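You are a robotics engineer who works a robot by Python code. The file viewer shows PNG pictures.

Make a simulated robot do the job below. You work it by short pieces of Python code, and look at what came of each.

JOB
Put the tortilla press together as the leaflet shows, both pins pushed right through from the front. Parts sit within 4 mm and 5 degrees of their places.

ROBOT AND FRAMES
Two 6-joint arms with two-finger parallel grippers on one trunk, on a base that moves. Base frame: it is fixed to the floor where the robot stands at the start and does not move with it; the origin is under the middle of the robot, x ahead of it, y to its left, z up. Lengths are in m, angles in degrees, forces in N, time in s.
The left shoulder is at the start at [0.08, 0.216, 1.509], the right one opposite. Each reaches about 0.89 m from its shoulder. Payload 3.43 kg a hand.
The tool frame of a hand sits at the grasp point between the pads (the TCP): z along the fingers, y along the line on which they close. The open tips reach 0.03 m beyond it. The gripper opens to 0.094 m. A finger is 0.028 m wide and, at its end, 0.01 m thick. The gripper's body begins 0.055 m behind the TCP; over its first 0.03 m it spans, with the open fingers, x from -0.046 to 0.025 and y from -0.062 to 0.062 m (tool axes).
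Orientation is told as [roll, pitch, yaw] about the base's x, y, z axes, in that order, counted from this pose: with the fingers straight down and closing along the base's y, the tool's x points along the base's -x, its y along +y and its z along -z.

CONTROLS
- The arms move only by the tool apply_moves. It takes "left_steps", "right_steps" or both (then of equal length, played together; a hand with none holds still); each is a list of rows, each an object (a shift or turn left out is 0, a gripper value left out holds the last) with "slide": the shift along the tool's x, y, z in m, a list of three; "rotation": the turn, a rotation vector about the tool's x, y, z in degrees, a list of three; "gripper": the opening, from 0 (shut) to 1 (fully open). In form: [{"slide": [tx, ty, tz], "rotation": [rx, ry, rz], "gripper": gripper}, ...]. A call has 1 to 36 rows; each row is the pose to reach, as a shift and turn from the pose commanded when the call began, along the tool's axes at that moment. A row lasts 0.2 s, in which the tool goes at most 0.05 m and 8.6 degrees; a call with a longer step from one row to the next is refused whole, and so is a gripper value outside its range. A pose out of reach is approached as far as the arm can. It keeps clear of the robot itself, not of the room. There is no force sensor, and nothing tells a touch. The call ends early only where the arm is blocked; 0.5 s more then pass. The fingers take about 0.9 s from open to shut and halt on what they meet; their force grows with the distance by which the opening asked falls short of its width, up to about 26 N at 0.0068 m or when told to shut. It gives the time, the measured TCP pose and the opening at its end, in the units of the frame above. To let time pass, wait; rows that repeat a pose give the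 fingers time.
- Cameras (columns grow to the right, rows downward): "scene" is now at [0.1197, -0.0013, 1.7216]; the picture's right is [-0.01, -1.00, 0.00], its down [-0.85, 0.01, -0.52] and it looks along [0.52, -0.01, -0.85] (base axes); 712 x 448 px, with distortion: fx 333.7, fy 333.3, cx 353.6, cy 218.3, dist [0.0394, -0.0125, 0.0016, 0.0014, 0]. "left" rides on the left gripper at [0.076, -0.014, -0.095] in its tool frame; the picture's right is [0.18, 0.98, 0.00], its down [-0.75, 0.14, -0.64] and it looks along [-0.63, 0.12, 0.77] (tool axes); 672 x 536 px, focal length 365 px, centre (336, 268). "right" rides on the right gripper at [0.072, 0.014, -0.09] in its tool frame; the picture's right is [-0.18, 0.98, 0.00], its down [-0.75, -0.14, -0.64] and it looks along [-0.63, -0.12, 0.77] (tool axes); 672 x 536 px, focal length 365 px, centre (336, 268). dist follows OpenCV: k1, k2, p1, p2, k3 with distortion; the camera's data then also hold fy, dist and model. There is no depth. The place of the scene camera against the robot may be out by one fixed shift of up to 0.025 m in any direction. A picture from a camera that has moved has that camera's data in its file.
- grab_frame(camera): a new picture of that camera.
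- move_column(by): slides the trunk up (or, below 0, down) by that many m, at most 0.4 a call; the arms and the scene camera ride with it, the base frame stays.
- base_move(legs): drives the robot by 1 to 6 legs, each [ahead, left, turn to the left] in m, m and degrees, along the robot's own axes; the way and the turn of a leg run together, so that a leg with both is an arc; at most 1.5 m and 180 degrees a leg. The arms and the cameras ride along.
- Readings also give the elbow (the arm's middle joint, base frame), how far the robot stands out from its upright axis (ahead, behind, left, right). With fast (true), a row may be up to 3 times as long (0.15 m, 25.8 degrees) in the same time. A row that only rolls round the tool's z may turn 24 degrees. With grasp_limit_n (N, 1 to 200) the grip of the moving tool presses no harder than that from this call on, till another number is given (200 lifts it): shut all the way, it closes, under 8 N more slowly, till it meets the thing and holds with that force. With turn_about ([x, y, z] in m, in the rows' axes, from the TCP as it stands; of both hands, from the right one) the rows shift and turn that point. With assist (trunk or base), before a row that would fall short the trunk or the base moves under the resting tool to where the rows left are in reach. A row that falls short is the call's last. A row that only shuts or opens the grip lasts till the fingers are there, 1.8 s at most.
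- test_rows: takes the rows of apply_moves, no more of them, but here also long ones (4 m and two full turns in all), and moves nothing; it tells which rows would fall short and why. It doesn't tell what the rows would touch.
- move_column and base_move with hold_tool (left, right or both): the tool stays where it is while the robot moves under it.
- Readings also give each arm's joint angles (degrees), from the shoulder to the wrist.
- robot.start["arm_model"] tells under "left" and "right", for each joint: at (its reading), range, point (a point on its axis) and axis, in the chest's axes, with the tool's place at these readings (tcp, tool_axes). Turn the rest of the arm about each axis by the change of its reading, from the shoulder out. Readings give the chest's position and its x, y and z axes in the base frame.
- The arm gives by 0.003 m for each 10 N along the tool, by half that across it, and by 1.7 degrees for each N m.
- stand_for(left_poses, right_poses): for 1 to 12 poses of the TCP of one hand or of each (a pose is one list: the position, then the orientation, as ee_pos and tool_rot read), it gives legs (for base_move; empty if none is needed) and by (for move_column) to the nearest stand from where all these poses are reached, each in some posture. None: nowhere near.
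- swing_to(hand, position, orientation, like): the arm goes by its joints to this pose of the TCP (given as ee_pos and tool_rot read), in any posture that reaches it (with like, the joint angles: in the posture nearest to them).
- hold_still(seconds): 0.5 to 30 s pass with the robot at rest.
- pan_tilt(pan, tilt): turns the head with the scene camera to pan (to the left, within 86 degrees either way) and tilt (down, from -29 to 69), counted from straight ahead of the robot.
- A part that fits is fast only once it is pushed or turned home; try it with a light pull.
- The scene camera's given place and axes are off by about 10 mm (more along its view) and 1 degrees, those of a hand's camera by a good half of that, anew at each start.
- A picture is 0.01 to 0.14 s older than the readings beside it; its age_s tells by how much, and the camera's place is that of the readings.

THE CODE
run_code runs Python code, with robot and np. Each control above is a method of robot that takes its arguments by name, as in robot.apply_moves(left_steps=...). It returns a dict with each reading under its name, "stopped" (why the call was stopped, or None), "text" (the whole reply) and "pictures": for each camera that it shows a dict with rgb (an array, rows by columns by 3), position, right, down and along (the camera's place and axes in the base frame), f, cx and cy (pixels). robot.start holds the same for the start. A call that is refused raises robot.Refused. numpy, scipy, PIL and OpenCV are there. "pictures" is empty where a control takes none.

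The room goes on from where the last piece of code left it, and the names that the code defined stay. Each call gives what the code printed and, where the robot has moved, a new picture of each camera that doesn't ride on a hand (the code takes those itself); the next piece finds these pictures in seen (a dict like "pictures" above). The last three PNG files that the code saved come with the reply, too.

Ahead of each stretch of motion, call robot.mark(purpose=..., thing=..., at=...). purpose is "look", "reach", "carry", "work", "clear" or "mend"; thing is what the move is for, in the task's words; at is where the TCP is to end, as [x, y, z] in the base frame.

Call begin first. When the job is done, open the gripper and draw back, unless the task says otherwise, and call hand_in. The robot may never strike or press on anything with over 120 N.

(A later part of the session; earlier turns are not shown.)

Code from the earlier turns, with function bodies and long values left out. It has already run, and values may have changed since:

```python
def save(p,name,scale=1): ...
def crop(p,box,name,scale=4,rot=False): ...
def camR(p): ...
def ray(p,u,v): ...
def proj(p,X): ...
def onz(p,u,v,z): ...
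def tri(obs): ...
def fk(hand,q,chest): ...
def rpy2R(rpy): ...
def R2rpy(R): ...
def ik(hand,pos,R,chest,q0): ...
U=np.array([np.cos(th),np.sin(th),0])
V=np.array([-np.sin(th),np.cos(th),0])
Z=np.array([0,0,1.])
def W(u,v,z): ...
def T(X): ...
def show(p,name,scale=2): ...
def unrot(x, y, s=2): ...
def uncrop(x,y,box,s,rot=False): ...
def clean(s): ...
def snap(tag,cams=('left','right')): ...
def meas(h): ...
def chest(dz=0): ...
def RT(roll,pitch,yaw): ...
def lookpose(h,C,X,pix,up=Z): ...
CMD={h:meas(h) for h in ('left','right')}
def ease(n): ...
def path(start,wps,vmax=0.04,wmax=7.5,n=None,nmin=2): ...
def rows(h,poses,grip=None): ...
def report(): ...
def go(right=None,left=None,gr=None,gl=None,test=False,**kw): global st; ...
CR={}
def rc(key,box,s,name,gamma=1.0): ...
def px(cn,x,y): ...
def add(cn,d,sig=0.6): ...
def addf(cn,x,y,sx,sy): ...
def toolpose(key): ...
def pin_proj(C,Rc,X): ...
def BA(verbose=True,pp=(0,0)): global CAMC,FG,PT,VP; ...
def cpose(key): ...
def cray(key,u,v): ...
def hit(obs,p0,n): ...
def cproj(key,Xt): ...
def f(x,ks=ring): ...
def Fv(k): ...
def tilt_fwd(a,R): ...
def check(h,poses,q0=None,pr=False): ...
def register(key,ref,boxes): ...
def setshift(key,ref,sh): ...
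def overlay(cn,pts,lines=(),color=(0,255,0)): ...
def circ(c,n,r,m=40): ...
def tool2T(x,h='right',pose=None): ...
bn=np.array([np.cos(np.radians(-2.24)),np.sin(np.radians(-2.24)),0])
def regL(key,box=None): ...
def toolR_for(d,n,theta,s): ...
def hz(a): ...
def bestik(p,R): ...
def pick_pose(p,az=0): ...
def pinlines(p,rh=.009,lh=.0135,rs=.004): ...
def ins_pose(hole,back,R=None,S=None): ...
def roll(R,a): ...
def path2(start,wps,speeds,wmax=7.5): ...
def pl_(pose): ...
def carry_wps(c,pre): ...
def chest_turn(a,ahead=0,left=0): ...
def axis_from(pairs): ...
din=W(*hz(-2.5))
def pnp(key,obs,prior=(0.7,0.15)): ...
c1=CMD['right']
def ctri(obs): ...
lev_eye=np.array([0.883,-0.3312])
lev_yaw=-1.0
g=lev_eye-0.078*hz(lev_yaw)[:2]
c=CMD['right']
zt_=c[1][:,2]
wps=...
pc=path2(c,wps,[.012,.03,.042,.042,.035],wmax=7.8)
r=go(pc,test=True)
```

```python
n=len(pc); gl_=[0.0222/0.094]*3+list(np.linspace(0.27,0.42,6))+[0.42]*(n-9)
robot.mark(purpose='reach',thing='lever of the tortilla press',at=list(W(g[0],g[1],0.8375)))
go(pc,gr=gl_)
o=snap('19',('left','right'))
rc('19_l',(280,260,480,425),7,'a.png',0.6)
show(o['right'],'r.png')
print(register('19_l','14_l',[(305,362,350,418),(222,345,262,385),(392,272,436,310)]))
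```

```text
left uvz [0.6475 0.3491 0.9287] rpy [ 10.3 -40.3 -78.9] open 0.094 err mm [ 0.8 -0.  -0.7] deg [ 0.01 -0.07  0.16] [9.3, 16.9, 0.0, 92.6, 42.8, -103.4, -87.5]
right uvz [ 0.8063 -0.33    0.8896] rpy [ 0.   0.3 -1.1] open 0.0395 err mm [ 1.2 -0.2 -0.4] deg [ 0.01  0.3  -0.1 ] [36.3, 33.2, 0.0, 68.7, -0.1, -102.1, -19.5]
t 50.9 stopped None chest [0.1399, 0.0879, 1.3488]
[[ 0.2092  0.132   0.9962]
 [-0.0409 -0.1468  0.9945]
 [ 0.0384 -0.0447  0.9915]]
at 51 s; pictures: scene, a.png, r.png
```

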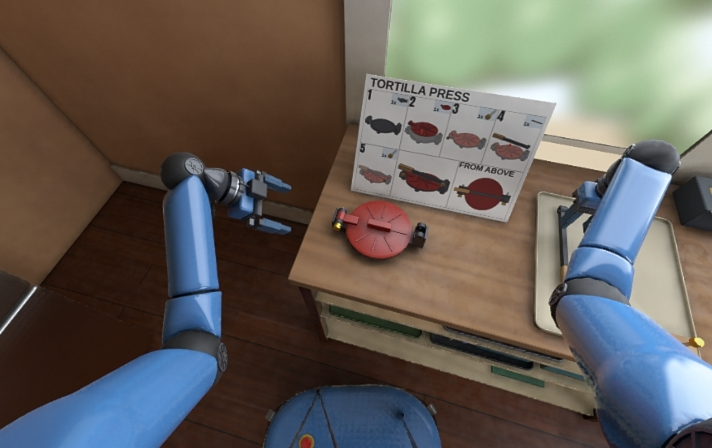

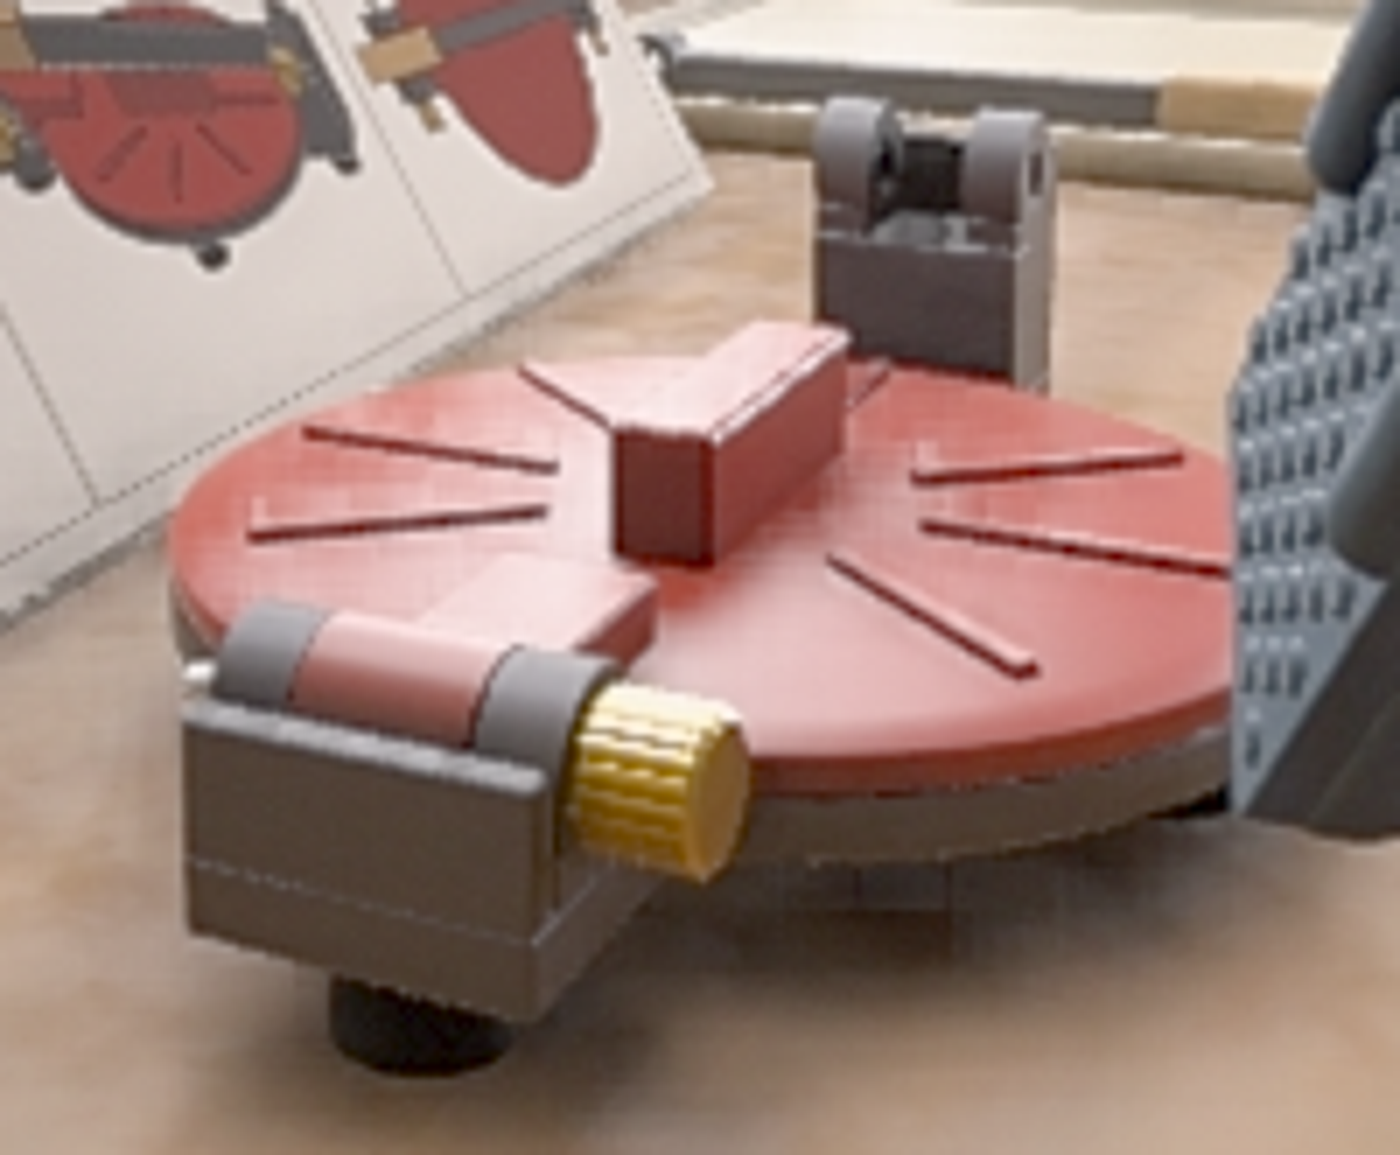

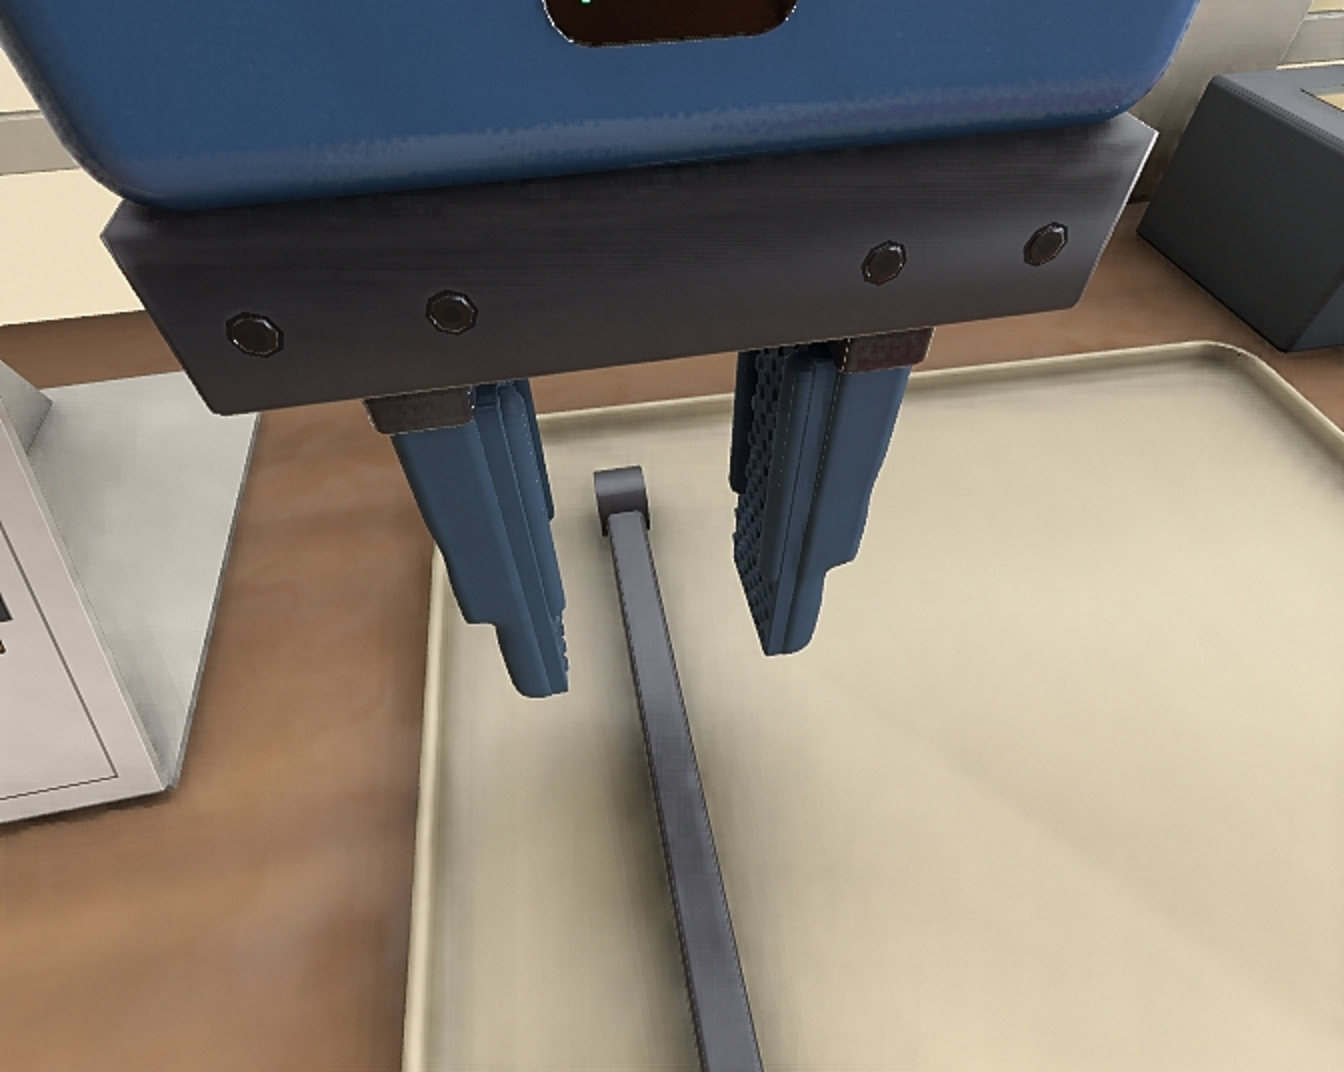

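```python
rc('19_r',(280,220,350,300),14,'c19e.png',0.7)
rc('19_r',(320,470,400,536),12,'c19b.png',0.7)
ld3=hz(lev_yaw); ln=hz(lev_yaw+90); E=np.array([*lev_eye,0.8155])
overlay('c19e',[],[circ(E+ln*.007,ln,.011),circ(E-ln*.007,ln,.011)]+[np.array([E+ln*s*.005+[0,0,.0045]-ld3*.01,E+ln*s*.005+[0,0,.0045]-ld3*.06]) for s in (1,-1)])
```

```text
at 51 s; pictures: c19b.png, c19e.png
```

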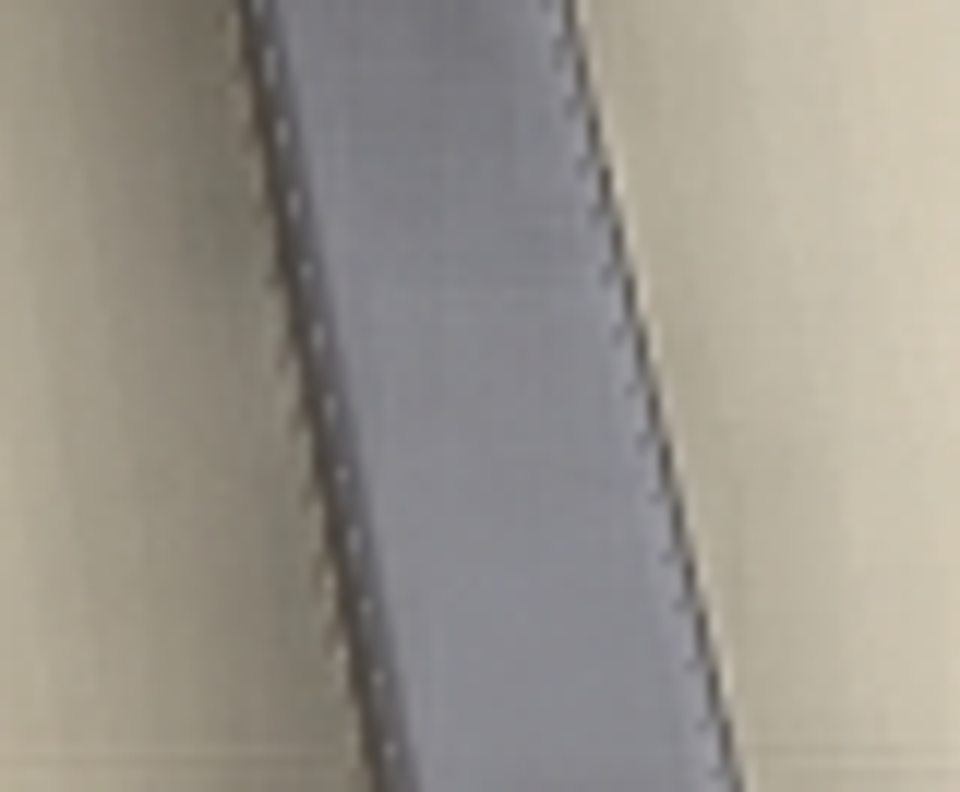

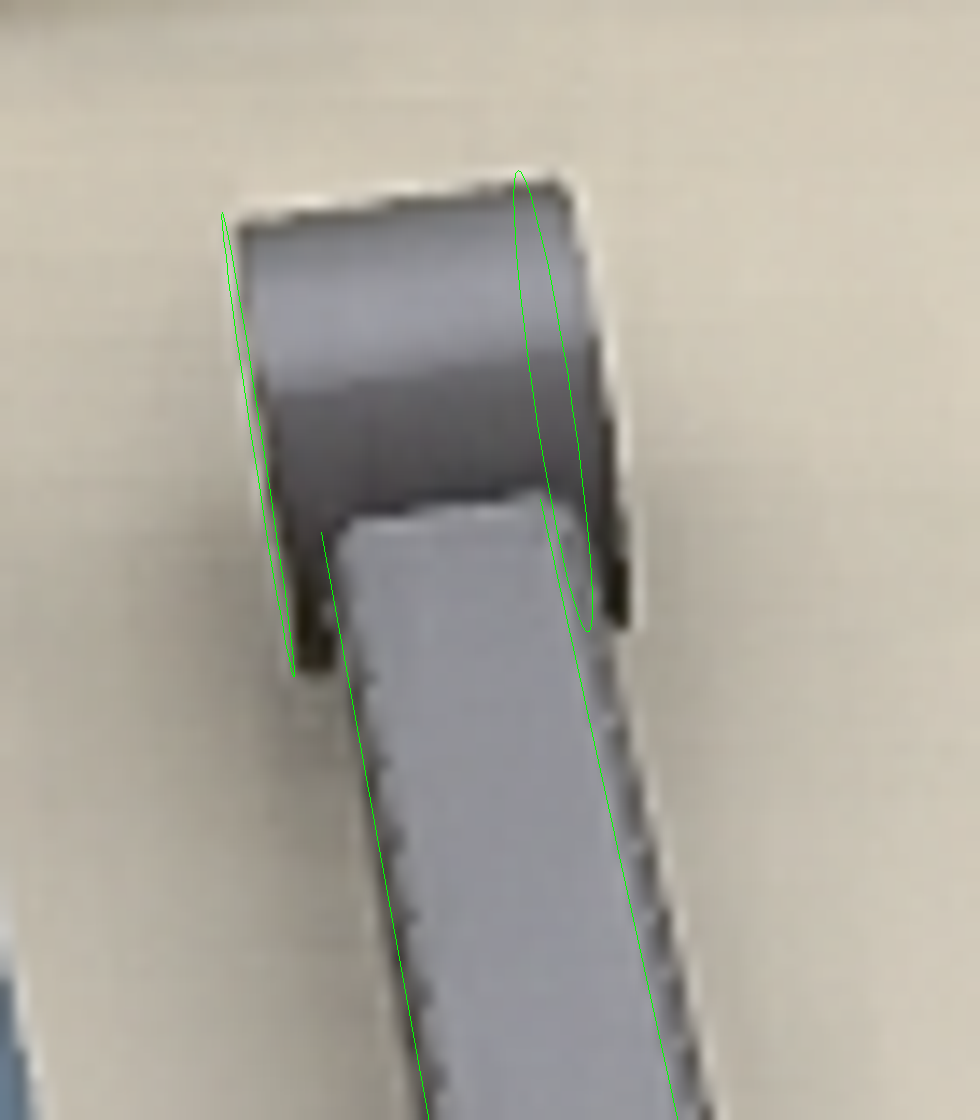

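```python
A_=hit(px('c19e',457,510),[0,0,.8205],Z);B_=hit(px('c19b',557,785),[0,0,.8205],Z)
print(A_,B_,'width',hit(px('c19b',372,785),[0,0,.8205],Z)-hit(px('c19b',743,785),[0,0,.8205],Z),'eye w',hit(px('c19e',235,228),[0,0,.823],Z)-hit(px('c19e',568,182),[0,0,.823],Z))
lev_yaw=np.degrees(np.arctan2(A_[1]-B_[1],A_[0]-B_[0]));print(lev_yaw)
gu=0.805; gv=B_[1]+(gu-B_[0])*np.tan(np.radians(lev_yaw)); print(gv)
pp_=path(CMD['right'],[(W(gu,gv,0.8378),RT(0,0,lev_yaw))],vmax=0.014)
go(pp_,gr=list(np.linspace(0.41,0.32,len(pp_))))
o=snap('20',('right',)); show(o['right'],'r.png')
```

```text
[ 0.8727 -0.3322  0.8205] [ 0.7279 -0.3282  0.8205] width [0.0025 0.0115 0.    ] eye w [0.0004 0.0157 0.    ]
-1.5803122592007737
-0.33031060095461784
left uvz [0.6474 0.3492 0.9287] rpy [ 10.3 -40.3 -78.9] open 0.094 err mm [ 0.8  0.1 -0.7] deg [ 0.01 -0.07  0.16] [9.3, 16.9, 0.0, 92.6, 42.8, -103.4, -87.5]
right uvz [ 0.8052 -0.33    0.8379] rpy [ 0.   0.  -1.5] open 0.0297 err mm [0.2 0.4 0.1] deg [-0.    0.    0.08] [36.4, 32.9, 0.0, 59.9, 0.1, -92.8, -19.1]
t 52.3 stopped None chest [0.1398, 0.088, 1.3488]
at 52 s; pictures: scene, r.png
```

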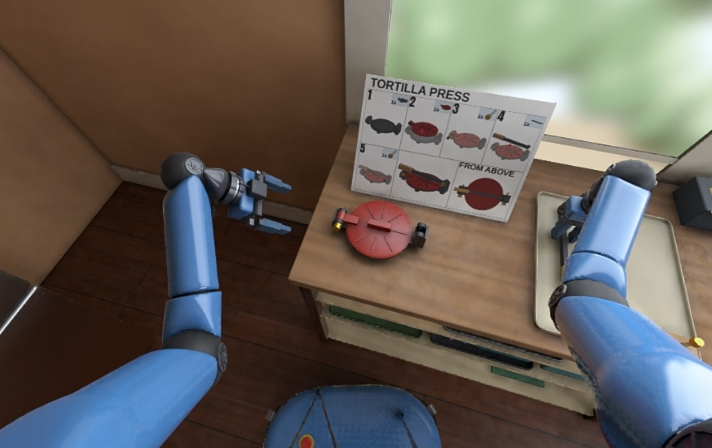

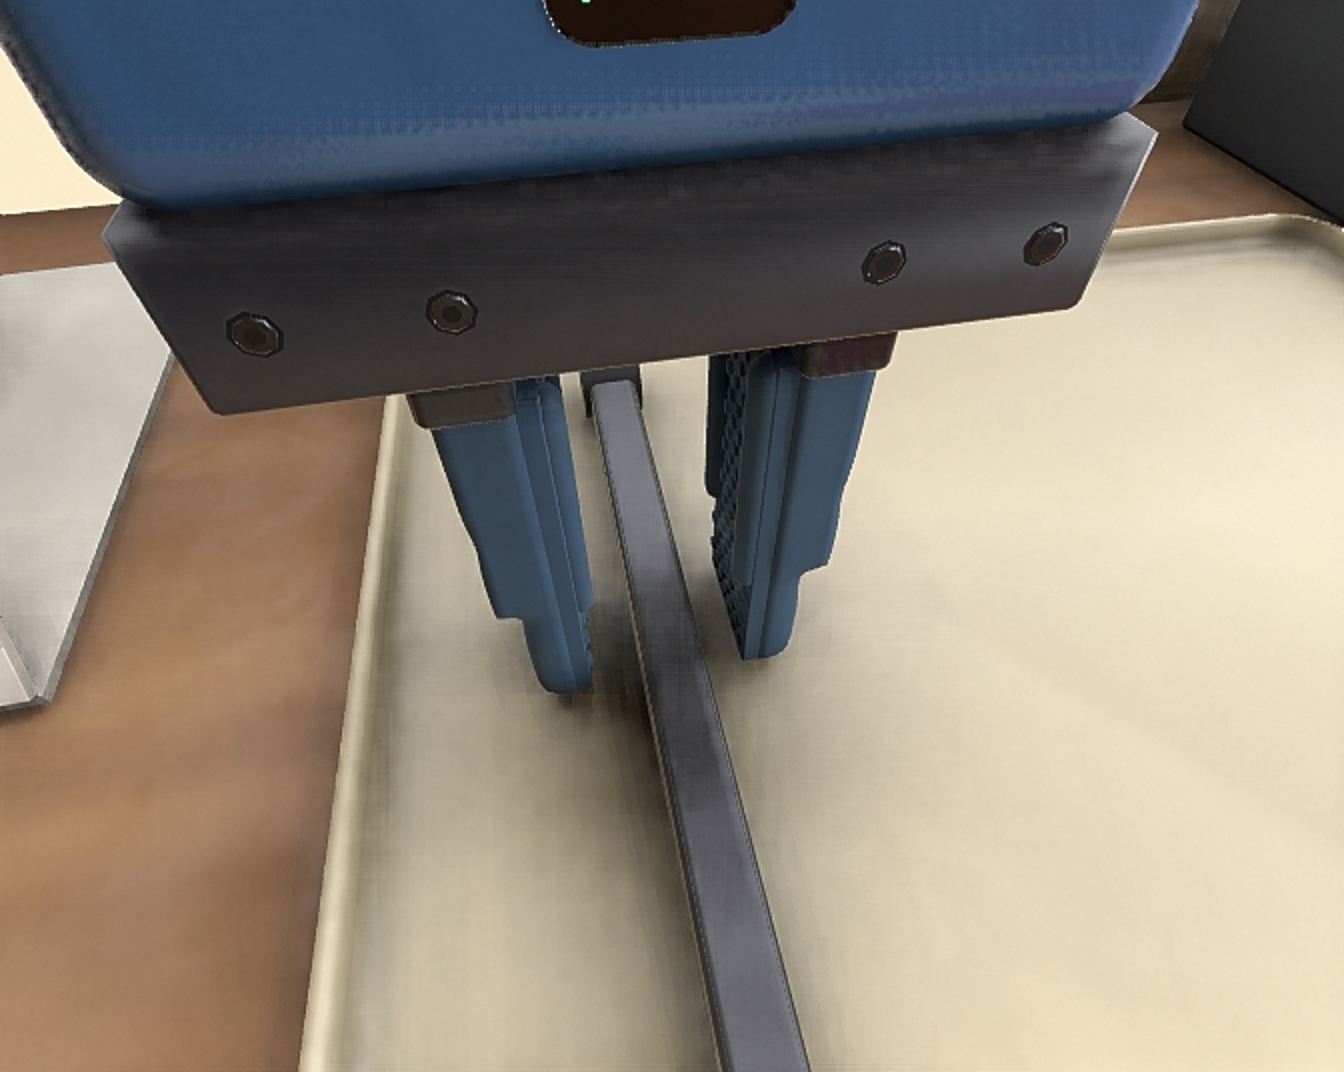

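```python
go([CMD['right']],gr=0.0)
o=snap('21',('right',)); show(o['right'],'r.png')
p,R=toolpose('20_r')
eyeT=R.T@(W(0.883,-0.3324,0.8155)-p); print('eye in tool',eyeT)
jn=hit(px(Fv('20_r'),613,381),[0,0,.8205],Z); print('junction seen',jn)
Rc_=np.array([0.7006,0.0211,0.862])
Rlv=RT(0,0,-92.24)
eyeT=np.array([-0.078,0,0.0223])
place=(W(*Rc_)-Rlv@eyeT,Rlv); print(T(place[0]))
c=CMD['right']
wps=[(c[0]+[0,0,0.04]-U*0.005,c[1]),(W(0.765,-0.25,0.92),tilt_fwd(2,RT(0,0,-28))),(W(0.725,-0.09,0.928),tilt_fwd(7,RT(0,0,-66))),(place[0]+[0,0,0.04]-V*0.04,tilt_fwd(5,RT(0,0,-88))),(place[0]+[0,0,0.028],tilt_fwd(0,Rlv))]
pc=path2(c,wps,[.016,.035,.04,.038,.02],wmax=7); print(len(pc))
Q=check('right',pc)
for p,R in pc:
    pts=T(p+np.array([[x,0,0.0335] for x in np.linspace(-.089,.157,50)])@R.T)
    m=(np.abs(pts[:,0]-.70)<.03)&(pts[:,1]>0)&(pts[:,1]<.04)
    print(T(p),'eye',pts[0],'end',pts[-1],'over fork',pts[m,2].min().round(3) if m.any() else '')
r=go(pc,test=True)
```

```text
left uvz [0.6474 0.3492 0.9287] rpy [ 10.3 -40.3 -78.9] open 0.094 err mm [ 0.8  0.1 -0.7] deg [ 0.01 -0.07  0.16] [9.3, 16.9, 0.0, 92.6, 42.8, -103.4, -87.5]
right uvz [ 0.8045 -0.3295  0.8372] rpy [ 0.   0.  -1.5] open 0.0114 err mm [-0.5  0.9 -0.6] deg [-0.    0.    0.08] [36.5, 32.8, 0.0, 60.1, 0.1, -92.8, -19.2]
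t 53.0 stopped None chest [0.1398, 0.088, 1.3488]
eye in tool [-0.0778 -0.0004  0.0224]
junction seen [ 0.8721 -0.3325  0.8205]
[0.7036 0.099  0.8843]
18
worst 0.0 min [ -14.   13.    0.   61.   -2. -114.  -19.] max [ 37.  33.   0. 107.   1. -94. 122.] max step [ 6.  3.  0.  8.  1.  4. 12.]
[ 0.8047 -0.3303  0.847 ] eye [ 0.8937 -0.3328  0.8135] end [ 0.6478 -0.326   0.8135] over fork 
[ 0.8027 -0.3303  0.8642] eye [ 0.8917 -0.3328  0.8307] end [ 0.6458 -0.326   0.8307] over fork 
[ 0.7996 -0.3302  0.8792] eye [ 0.8886 -0.3338  0.8458] end [ 0.6428 -0.3239  0.8455] over fork 
[ 0.7925 -0.3185  0.8939] eye [ 0.8806 -0.3333  0.8613] end [ 0.6381 -0.2922  0.8588] over fork 
[ 0.7815 -0.2935  0.9077] eye [ 0.8673 -0.3194  0.8758] end [ 0.632  -0.2477  0.8712] over fork 
[ 0.77   -0.264   0.9175] eye [ 0.8521 -0.3005  0.8864] end [ 0.6279 -0.1995  0.8798] over fork 
[ 0.7608 -0.2372  0.9213] eye [ 0.838  -0.2837  0.891 ] end [ 0.6286 -0.155   0.8823] over fork 
[ 0.7525 -0.2095  0.9237] eye [ 0.8237 -0.2651  0.8941] end [ 0.6324 -0.1108  0.8836] over fork 
[ 0.7445 -0.1797  0.9257] eye [ 0.8086 -0.2436  0.8965] end [ 0.6385 -0.0663  0.8848] over fork 
[ 0.737  -0.1481  0.927 ] eye [ 0.793  -0.2194  0.8982] end [ 0.6468 -0.0219  0.8858] over fork 
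[ 0.7299 -0.115   0.9278] eye [ 0.7769 -0.1925  0.8991] end [0.6571 0.022  0.8865] over fork 
[ 0.7232 -0.0802  0.928 ] eye [ 0.7609 -0.1625  0.8988] end [0.6677 0.0649 0.8875] over fork 0.889
[ 0.7158 -0.0387  0.9275] eye [ 0.7447 -0.124   0.8972] end [0.6749 0.1117 0.8891] over fork 0.892
[0.7088 0.0053 0.9266] eye [ 0.7287 -0.0822  0.8951] end [0.683  0.1594 0.89  ] over fork 0.893
[0.7043 0.0439 0.9252] eye [ 0.7151 -0.0448  0.8926] end [0.6939 0.2003 0.8904] over fork 0.892
[0.7036 0.0711 0.9227] eye [ 0.7073 -0.0179  0.8894] end [0.7032 0.228  0.889 ] over fork 0.889
[0.7036 0.0914 0.9162] eye [0.7026 0.0024 0.8827] end [0.7076 0.2483 0.8827] over fork 0.883
[0.7036 0.099  0.9123] eye [0.7002 0.0101 0.8788] end [0.7098 0.2559 0.8788] over fork 0.879
every row is in reach
at 53 s; pictures: scene, r.png
```

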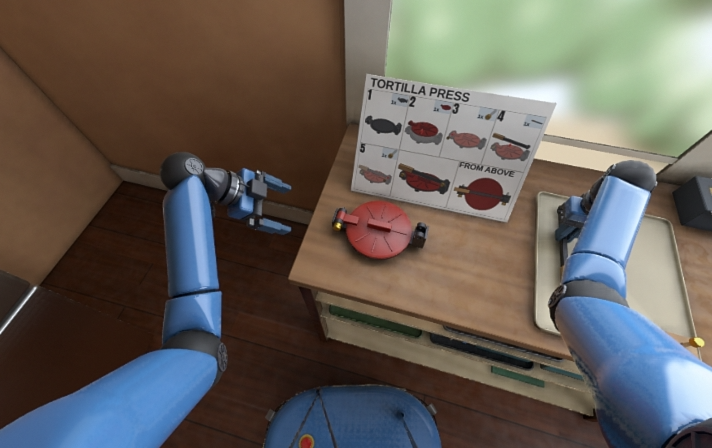

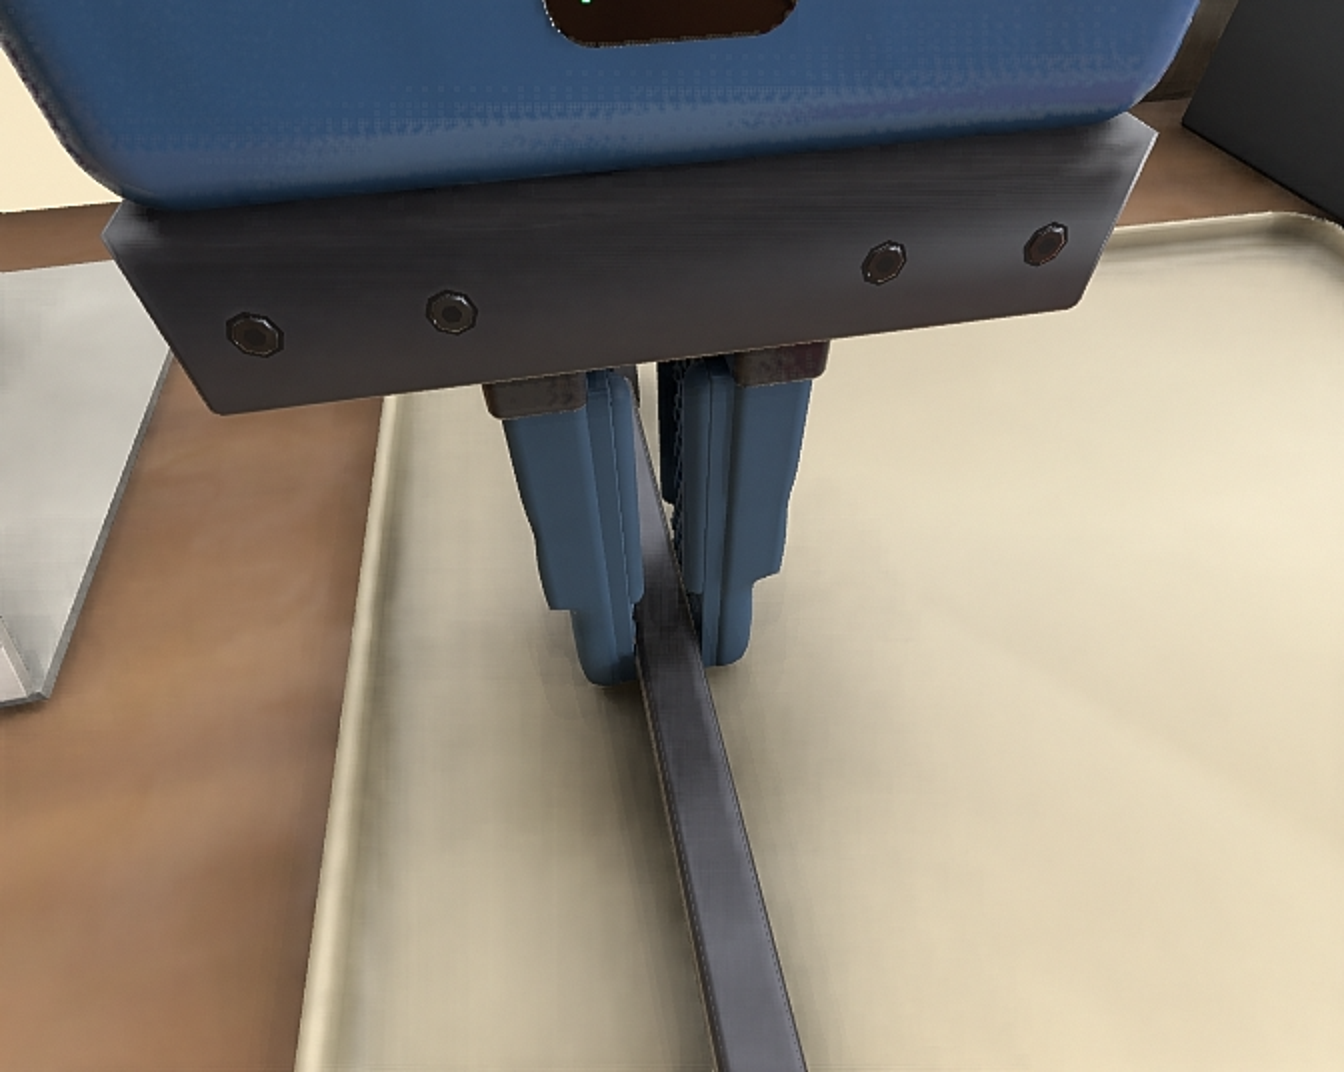

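```python
robot.mark(purpose='carry',thing='lever of the tortilla press',at=list(place[0]))
go(pc)
o=snap('22',('left','right'))
show(o['right'],'r.png')
rc('22_l',(290,225,470,400),7.5,'a.png',0.6)
print(register('22_l','14_l',[(305,362,350,418),(222,345,262,385)]))
```

```text
left uvz [0.6476 0.3495 0.9285] rpy [ 10.3 -40.3 -78.9] open 0.094 err mm [ 0.9  0.4 -0.9] deg [ 0.01 -0.07  0.16] [9.3, 16.9, 0.0, 92.6, 42.8, -103.4, -87.4]
right uvz [0.7032 0.0998 0.9117] rpy [ -0.2  -0.5 -92. ] open 0.0114 err mm [-0.5  0.8 -0.6] deg [-0.49  0.22  0.24] [-14.3, 21.7, 0.0, 91.7, -0.3, -113.7, 121.9]
t 57.0 stopped None chest [0.14, 0.0884, 1.3488]
[[ 0.7327 -0.264   0.9878]
 [ 0.3618 -0.3571  0.9955]]
at 57 s; pictures: scene, r.png, a.png
```

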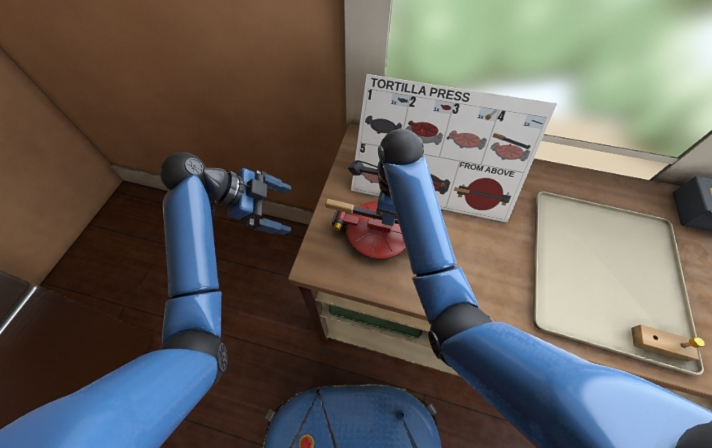

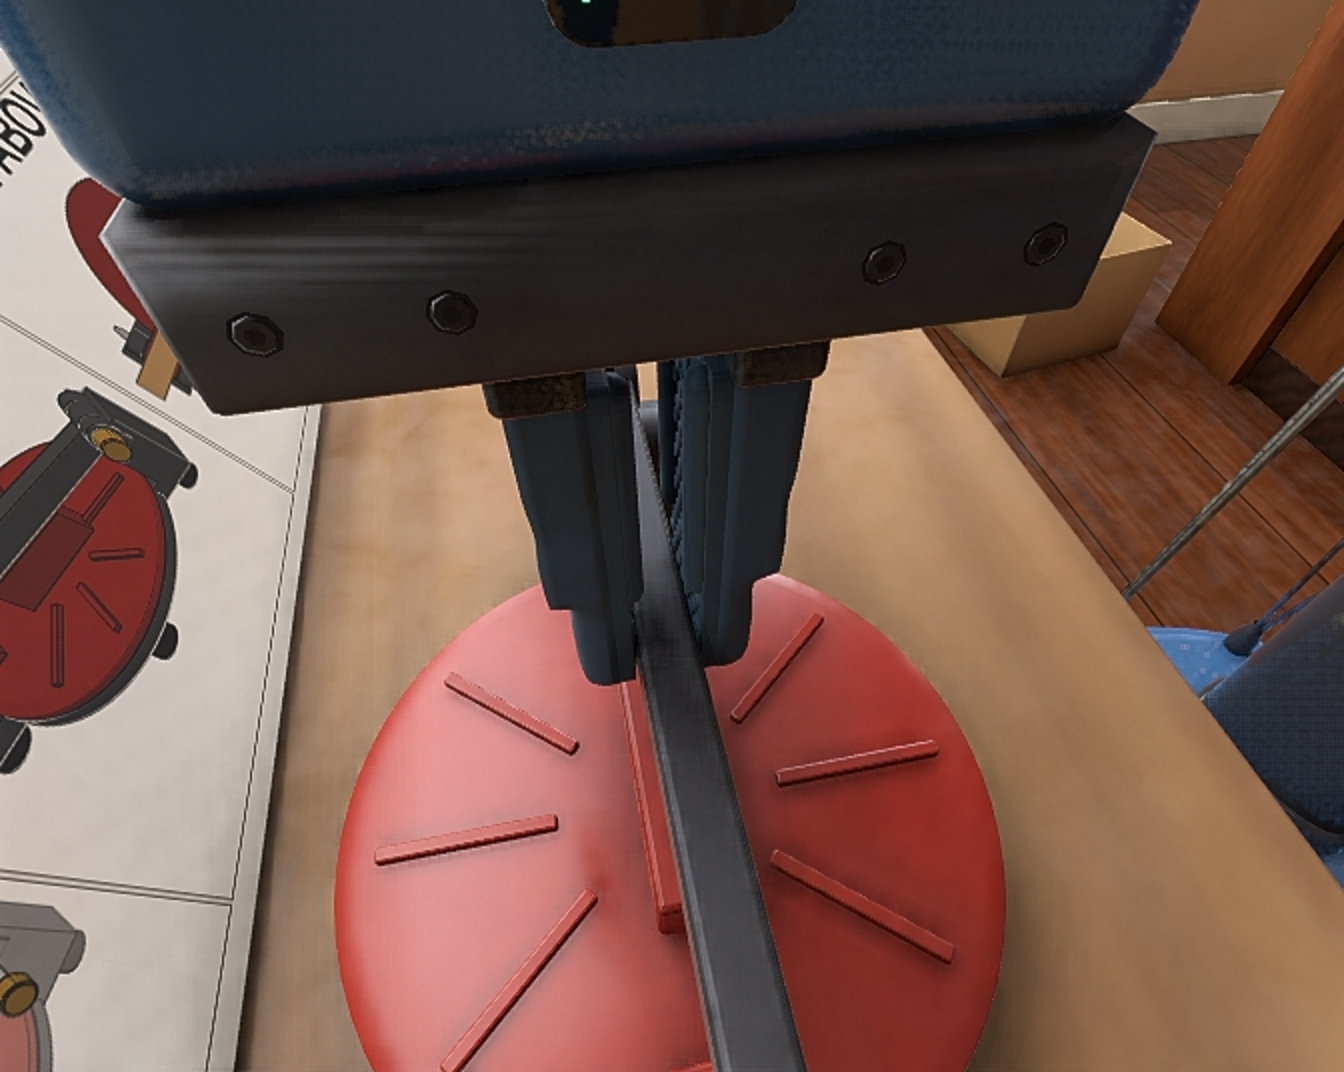

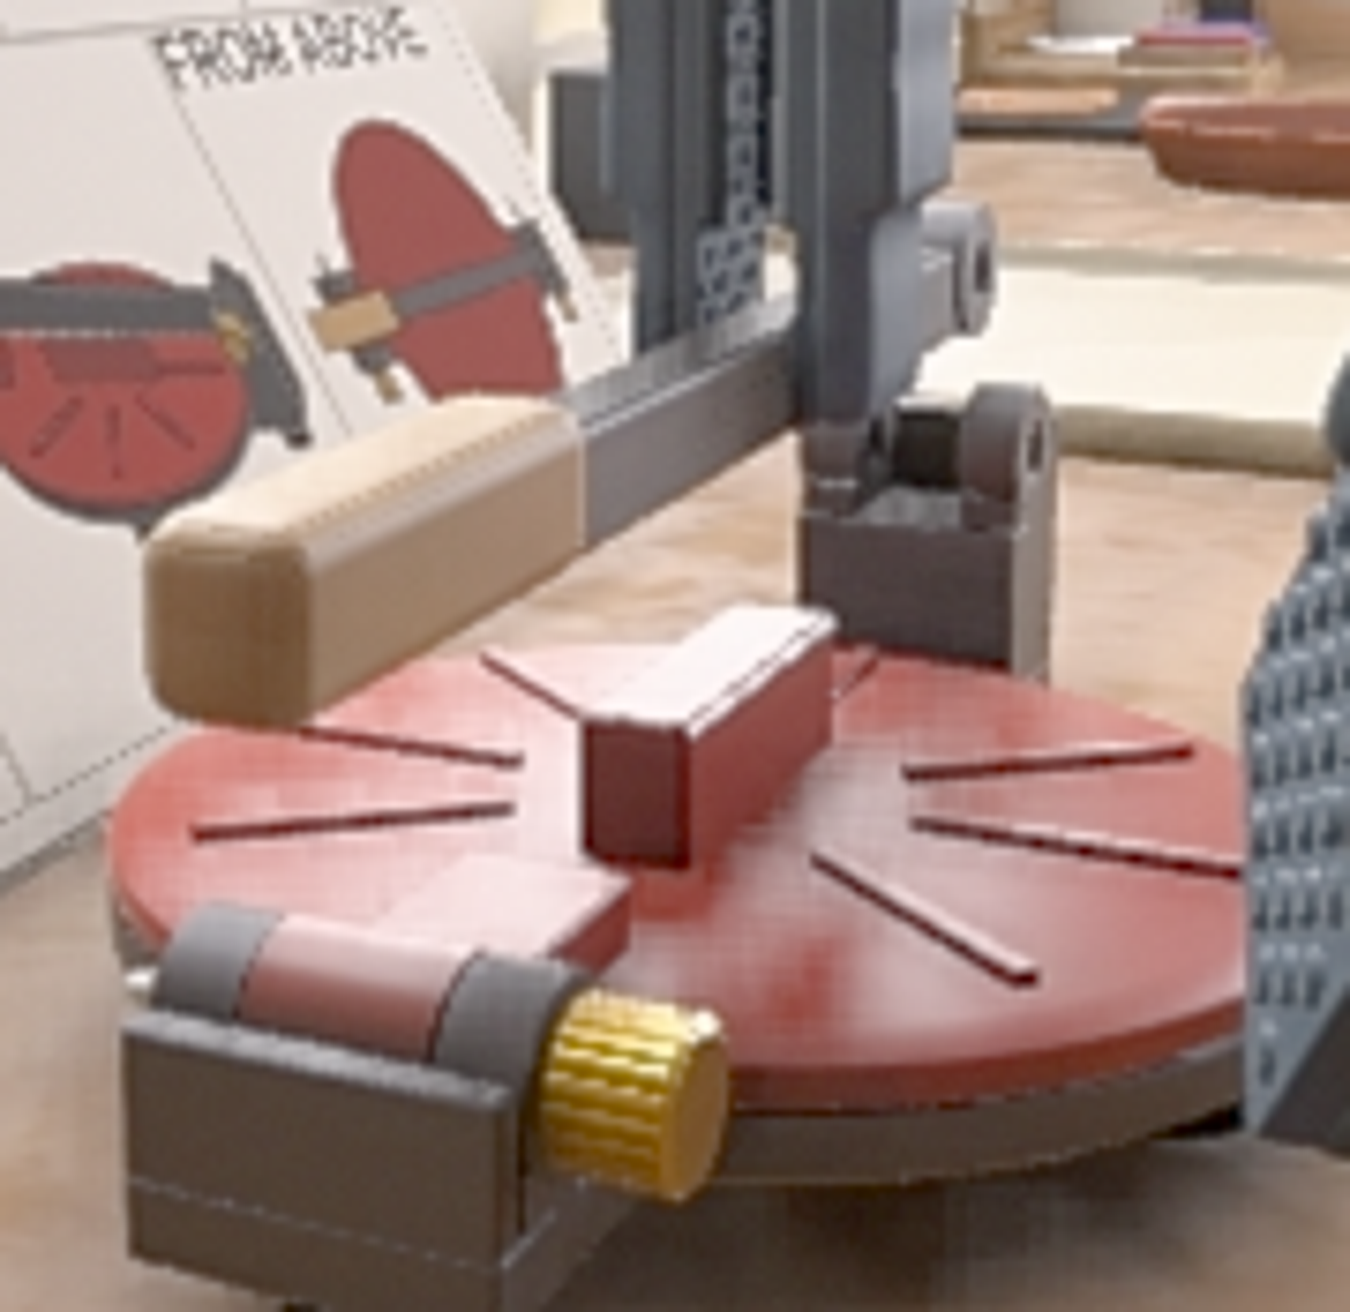

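```python
CR['c22l']=CR['a']
Fv('22_r')
sp={'No':(377,857),'Ni':(556,821),'Si':(779,778),'So':(937,747),'NEo':(448,679),'NEi':(576,748),'SEi':(735,717),'SEo':(819,618),'NWi':(592,894),'SWi':(775,856),'SWo':(951,955)}
H={k:hit(px('F22_r',*v),[0,0,.8315],Z) for k,v in sp.items()}
print('lid centre',(H['No']+H['So'])/2,(H['Ni']+H['Si'])/2,(H['NEi']+H['SWi'])/2,(H['NEo']+H['SWo'])/2,'dia',np.linalg.norm(H['No']-H['So']),'yaw',np.degrees(np.arctan2(*(H['No']-H['So'])[1::-1])))
p,R=meas('right')
print('eye pred',T(p+R@eyeT),'front face',T(p+R@(eyeT+[0,-.0078,0])))
b1=hit(px('F22_r',761,1068),T(p+R@[0,0,.0173]),Z);b2=hit(px('F22_r',672,670),T(p+R@[0,0,.0173]),Z);print('bar',b1,b2,R.T@(W(*b1)-p),R.T@(W(*b2)-p))
pnp('22_l',[(PT['Rh'],px('c22l',1036,447)),(PT['RpTf'],px('c22l',1012,531)),(PT['RpTb'],px('c22l',800,510)),(PT['LwTb'],px('c22l',125,1033)),(PT['LwTf'],px('c22l',503,1113))])
ef=hit(px('c22l',979,267),T(p+R@eyeT),V);print('eye front hole seen',ef)
rc('22_l',(385,240,445,320),15,'b.png',0.6)
n_=T(R[:,1])
overlay('b',[],[circ(T(p+R@(eyeT+[0,-.0078,0])),n_,.011),circ(PT['Rh'],bn,.011),circ(PT['Rh']+bn*.009,bn,.011),circ(PT['Rhb'],bn,.011)])
rc('22_r',(305,175,345,245),16,'c.png',0.5)
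overlay('c',[],[circ(T(p+R@(eyeT+[0,-.0078,0])),n_,.011),circ(PT['Rh']+bn*.009,bn,.011)])
```

```text
lid centre [0.7053 0.1201 0.8315] [0.7053 0.12   0.8315] [0.7051 0.1201 0.8315] [0.7057 0.1201 0.8315] dia 0.14269669348981814 yaw -1.936312514760169
eye pred [0.7004 0.0217 0.8901] front face [0.6926 0.0219 0.8901]
bar [0.7062 0.181  0.8944] [0.7042 0.12   0.8944] [0.0814 0.0002 0.0166] [0.0204 0.0004 0.0171]
pnp [-0.17 -0.42  0.61 -0.03  0.01 -0.19] [ 0.4  0.6 -0.9 -0.8 -0.7 -0.3 -0.  -0.4  0.4  1.1]
eye front hole seen [0.6932 0.0197 0.8909]
at 57 s; pictures: b.png, c.png
```

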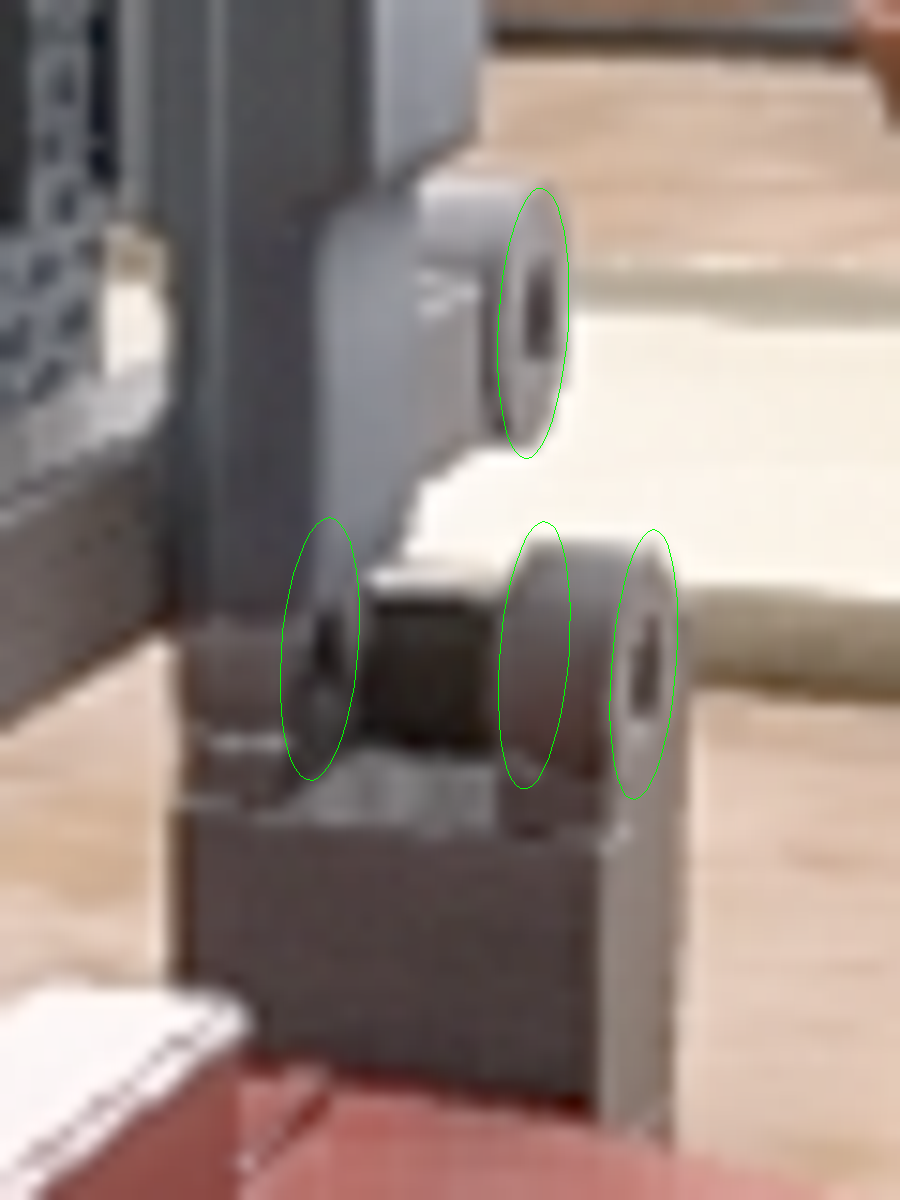

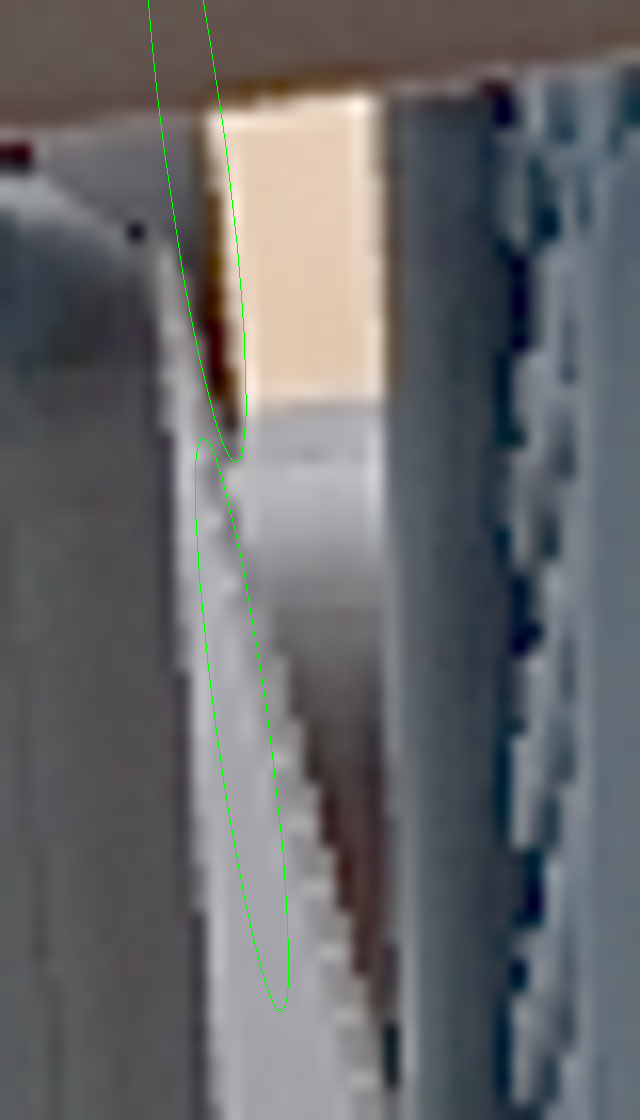

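```python
c=CMD['right']; tgt=place[0]+U*0.0004-V*0.0005
pp_=path2(c,[(tgt+[0,0,0.018],Rlv),(tgt+[0,0,-0.0008],Rlv)],[.007,.006])
go(pp_)
o=snap('23',('left','right'))
show(o['right'],'r.png')
rc('23_l',(290,245,470,400),7.5,'a.png',0.6)
print(register('23_l','14_l',[(305,375,350,418),(222,345,262,385)]))
```

```text
left uvz [0.6448 0.349  0.9314] rpy [ 10.4 -40.3 -79. ] open 0.094 err mm [-1.9 -0.1  2. ] deg [ 0.03 -0.15  0.13] [9.3, 16.8, 0.0, 92.5, 42.8, -103.3, -87.5]
right uvz [0.7044 0.1013 0.8957] rpy [  0.1   0.  -92.3] open 0.0115 err mm [ 0.4  2.8 12.2] deg [-0.   -0.1  -0.06] [-14.1, 21.1, 0.0, 88.9, 0.0, -110.0, 122.1]
t 58.1 stopped None chest [0.1363, 0.0888, 1.3495]
[[-2.1482  1.1678  0.9953]
 [-1.7057  1.243   0.9942]]
at 58 s; pictures: scene, r.png, a.png
```

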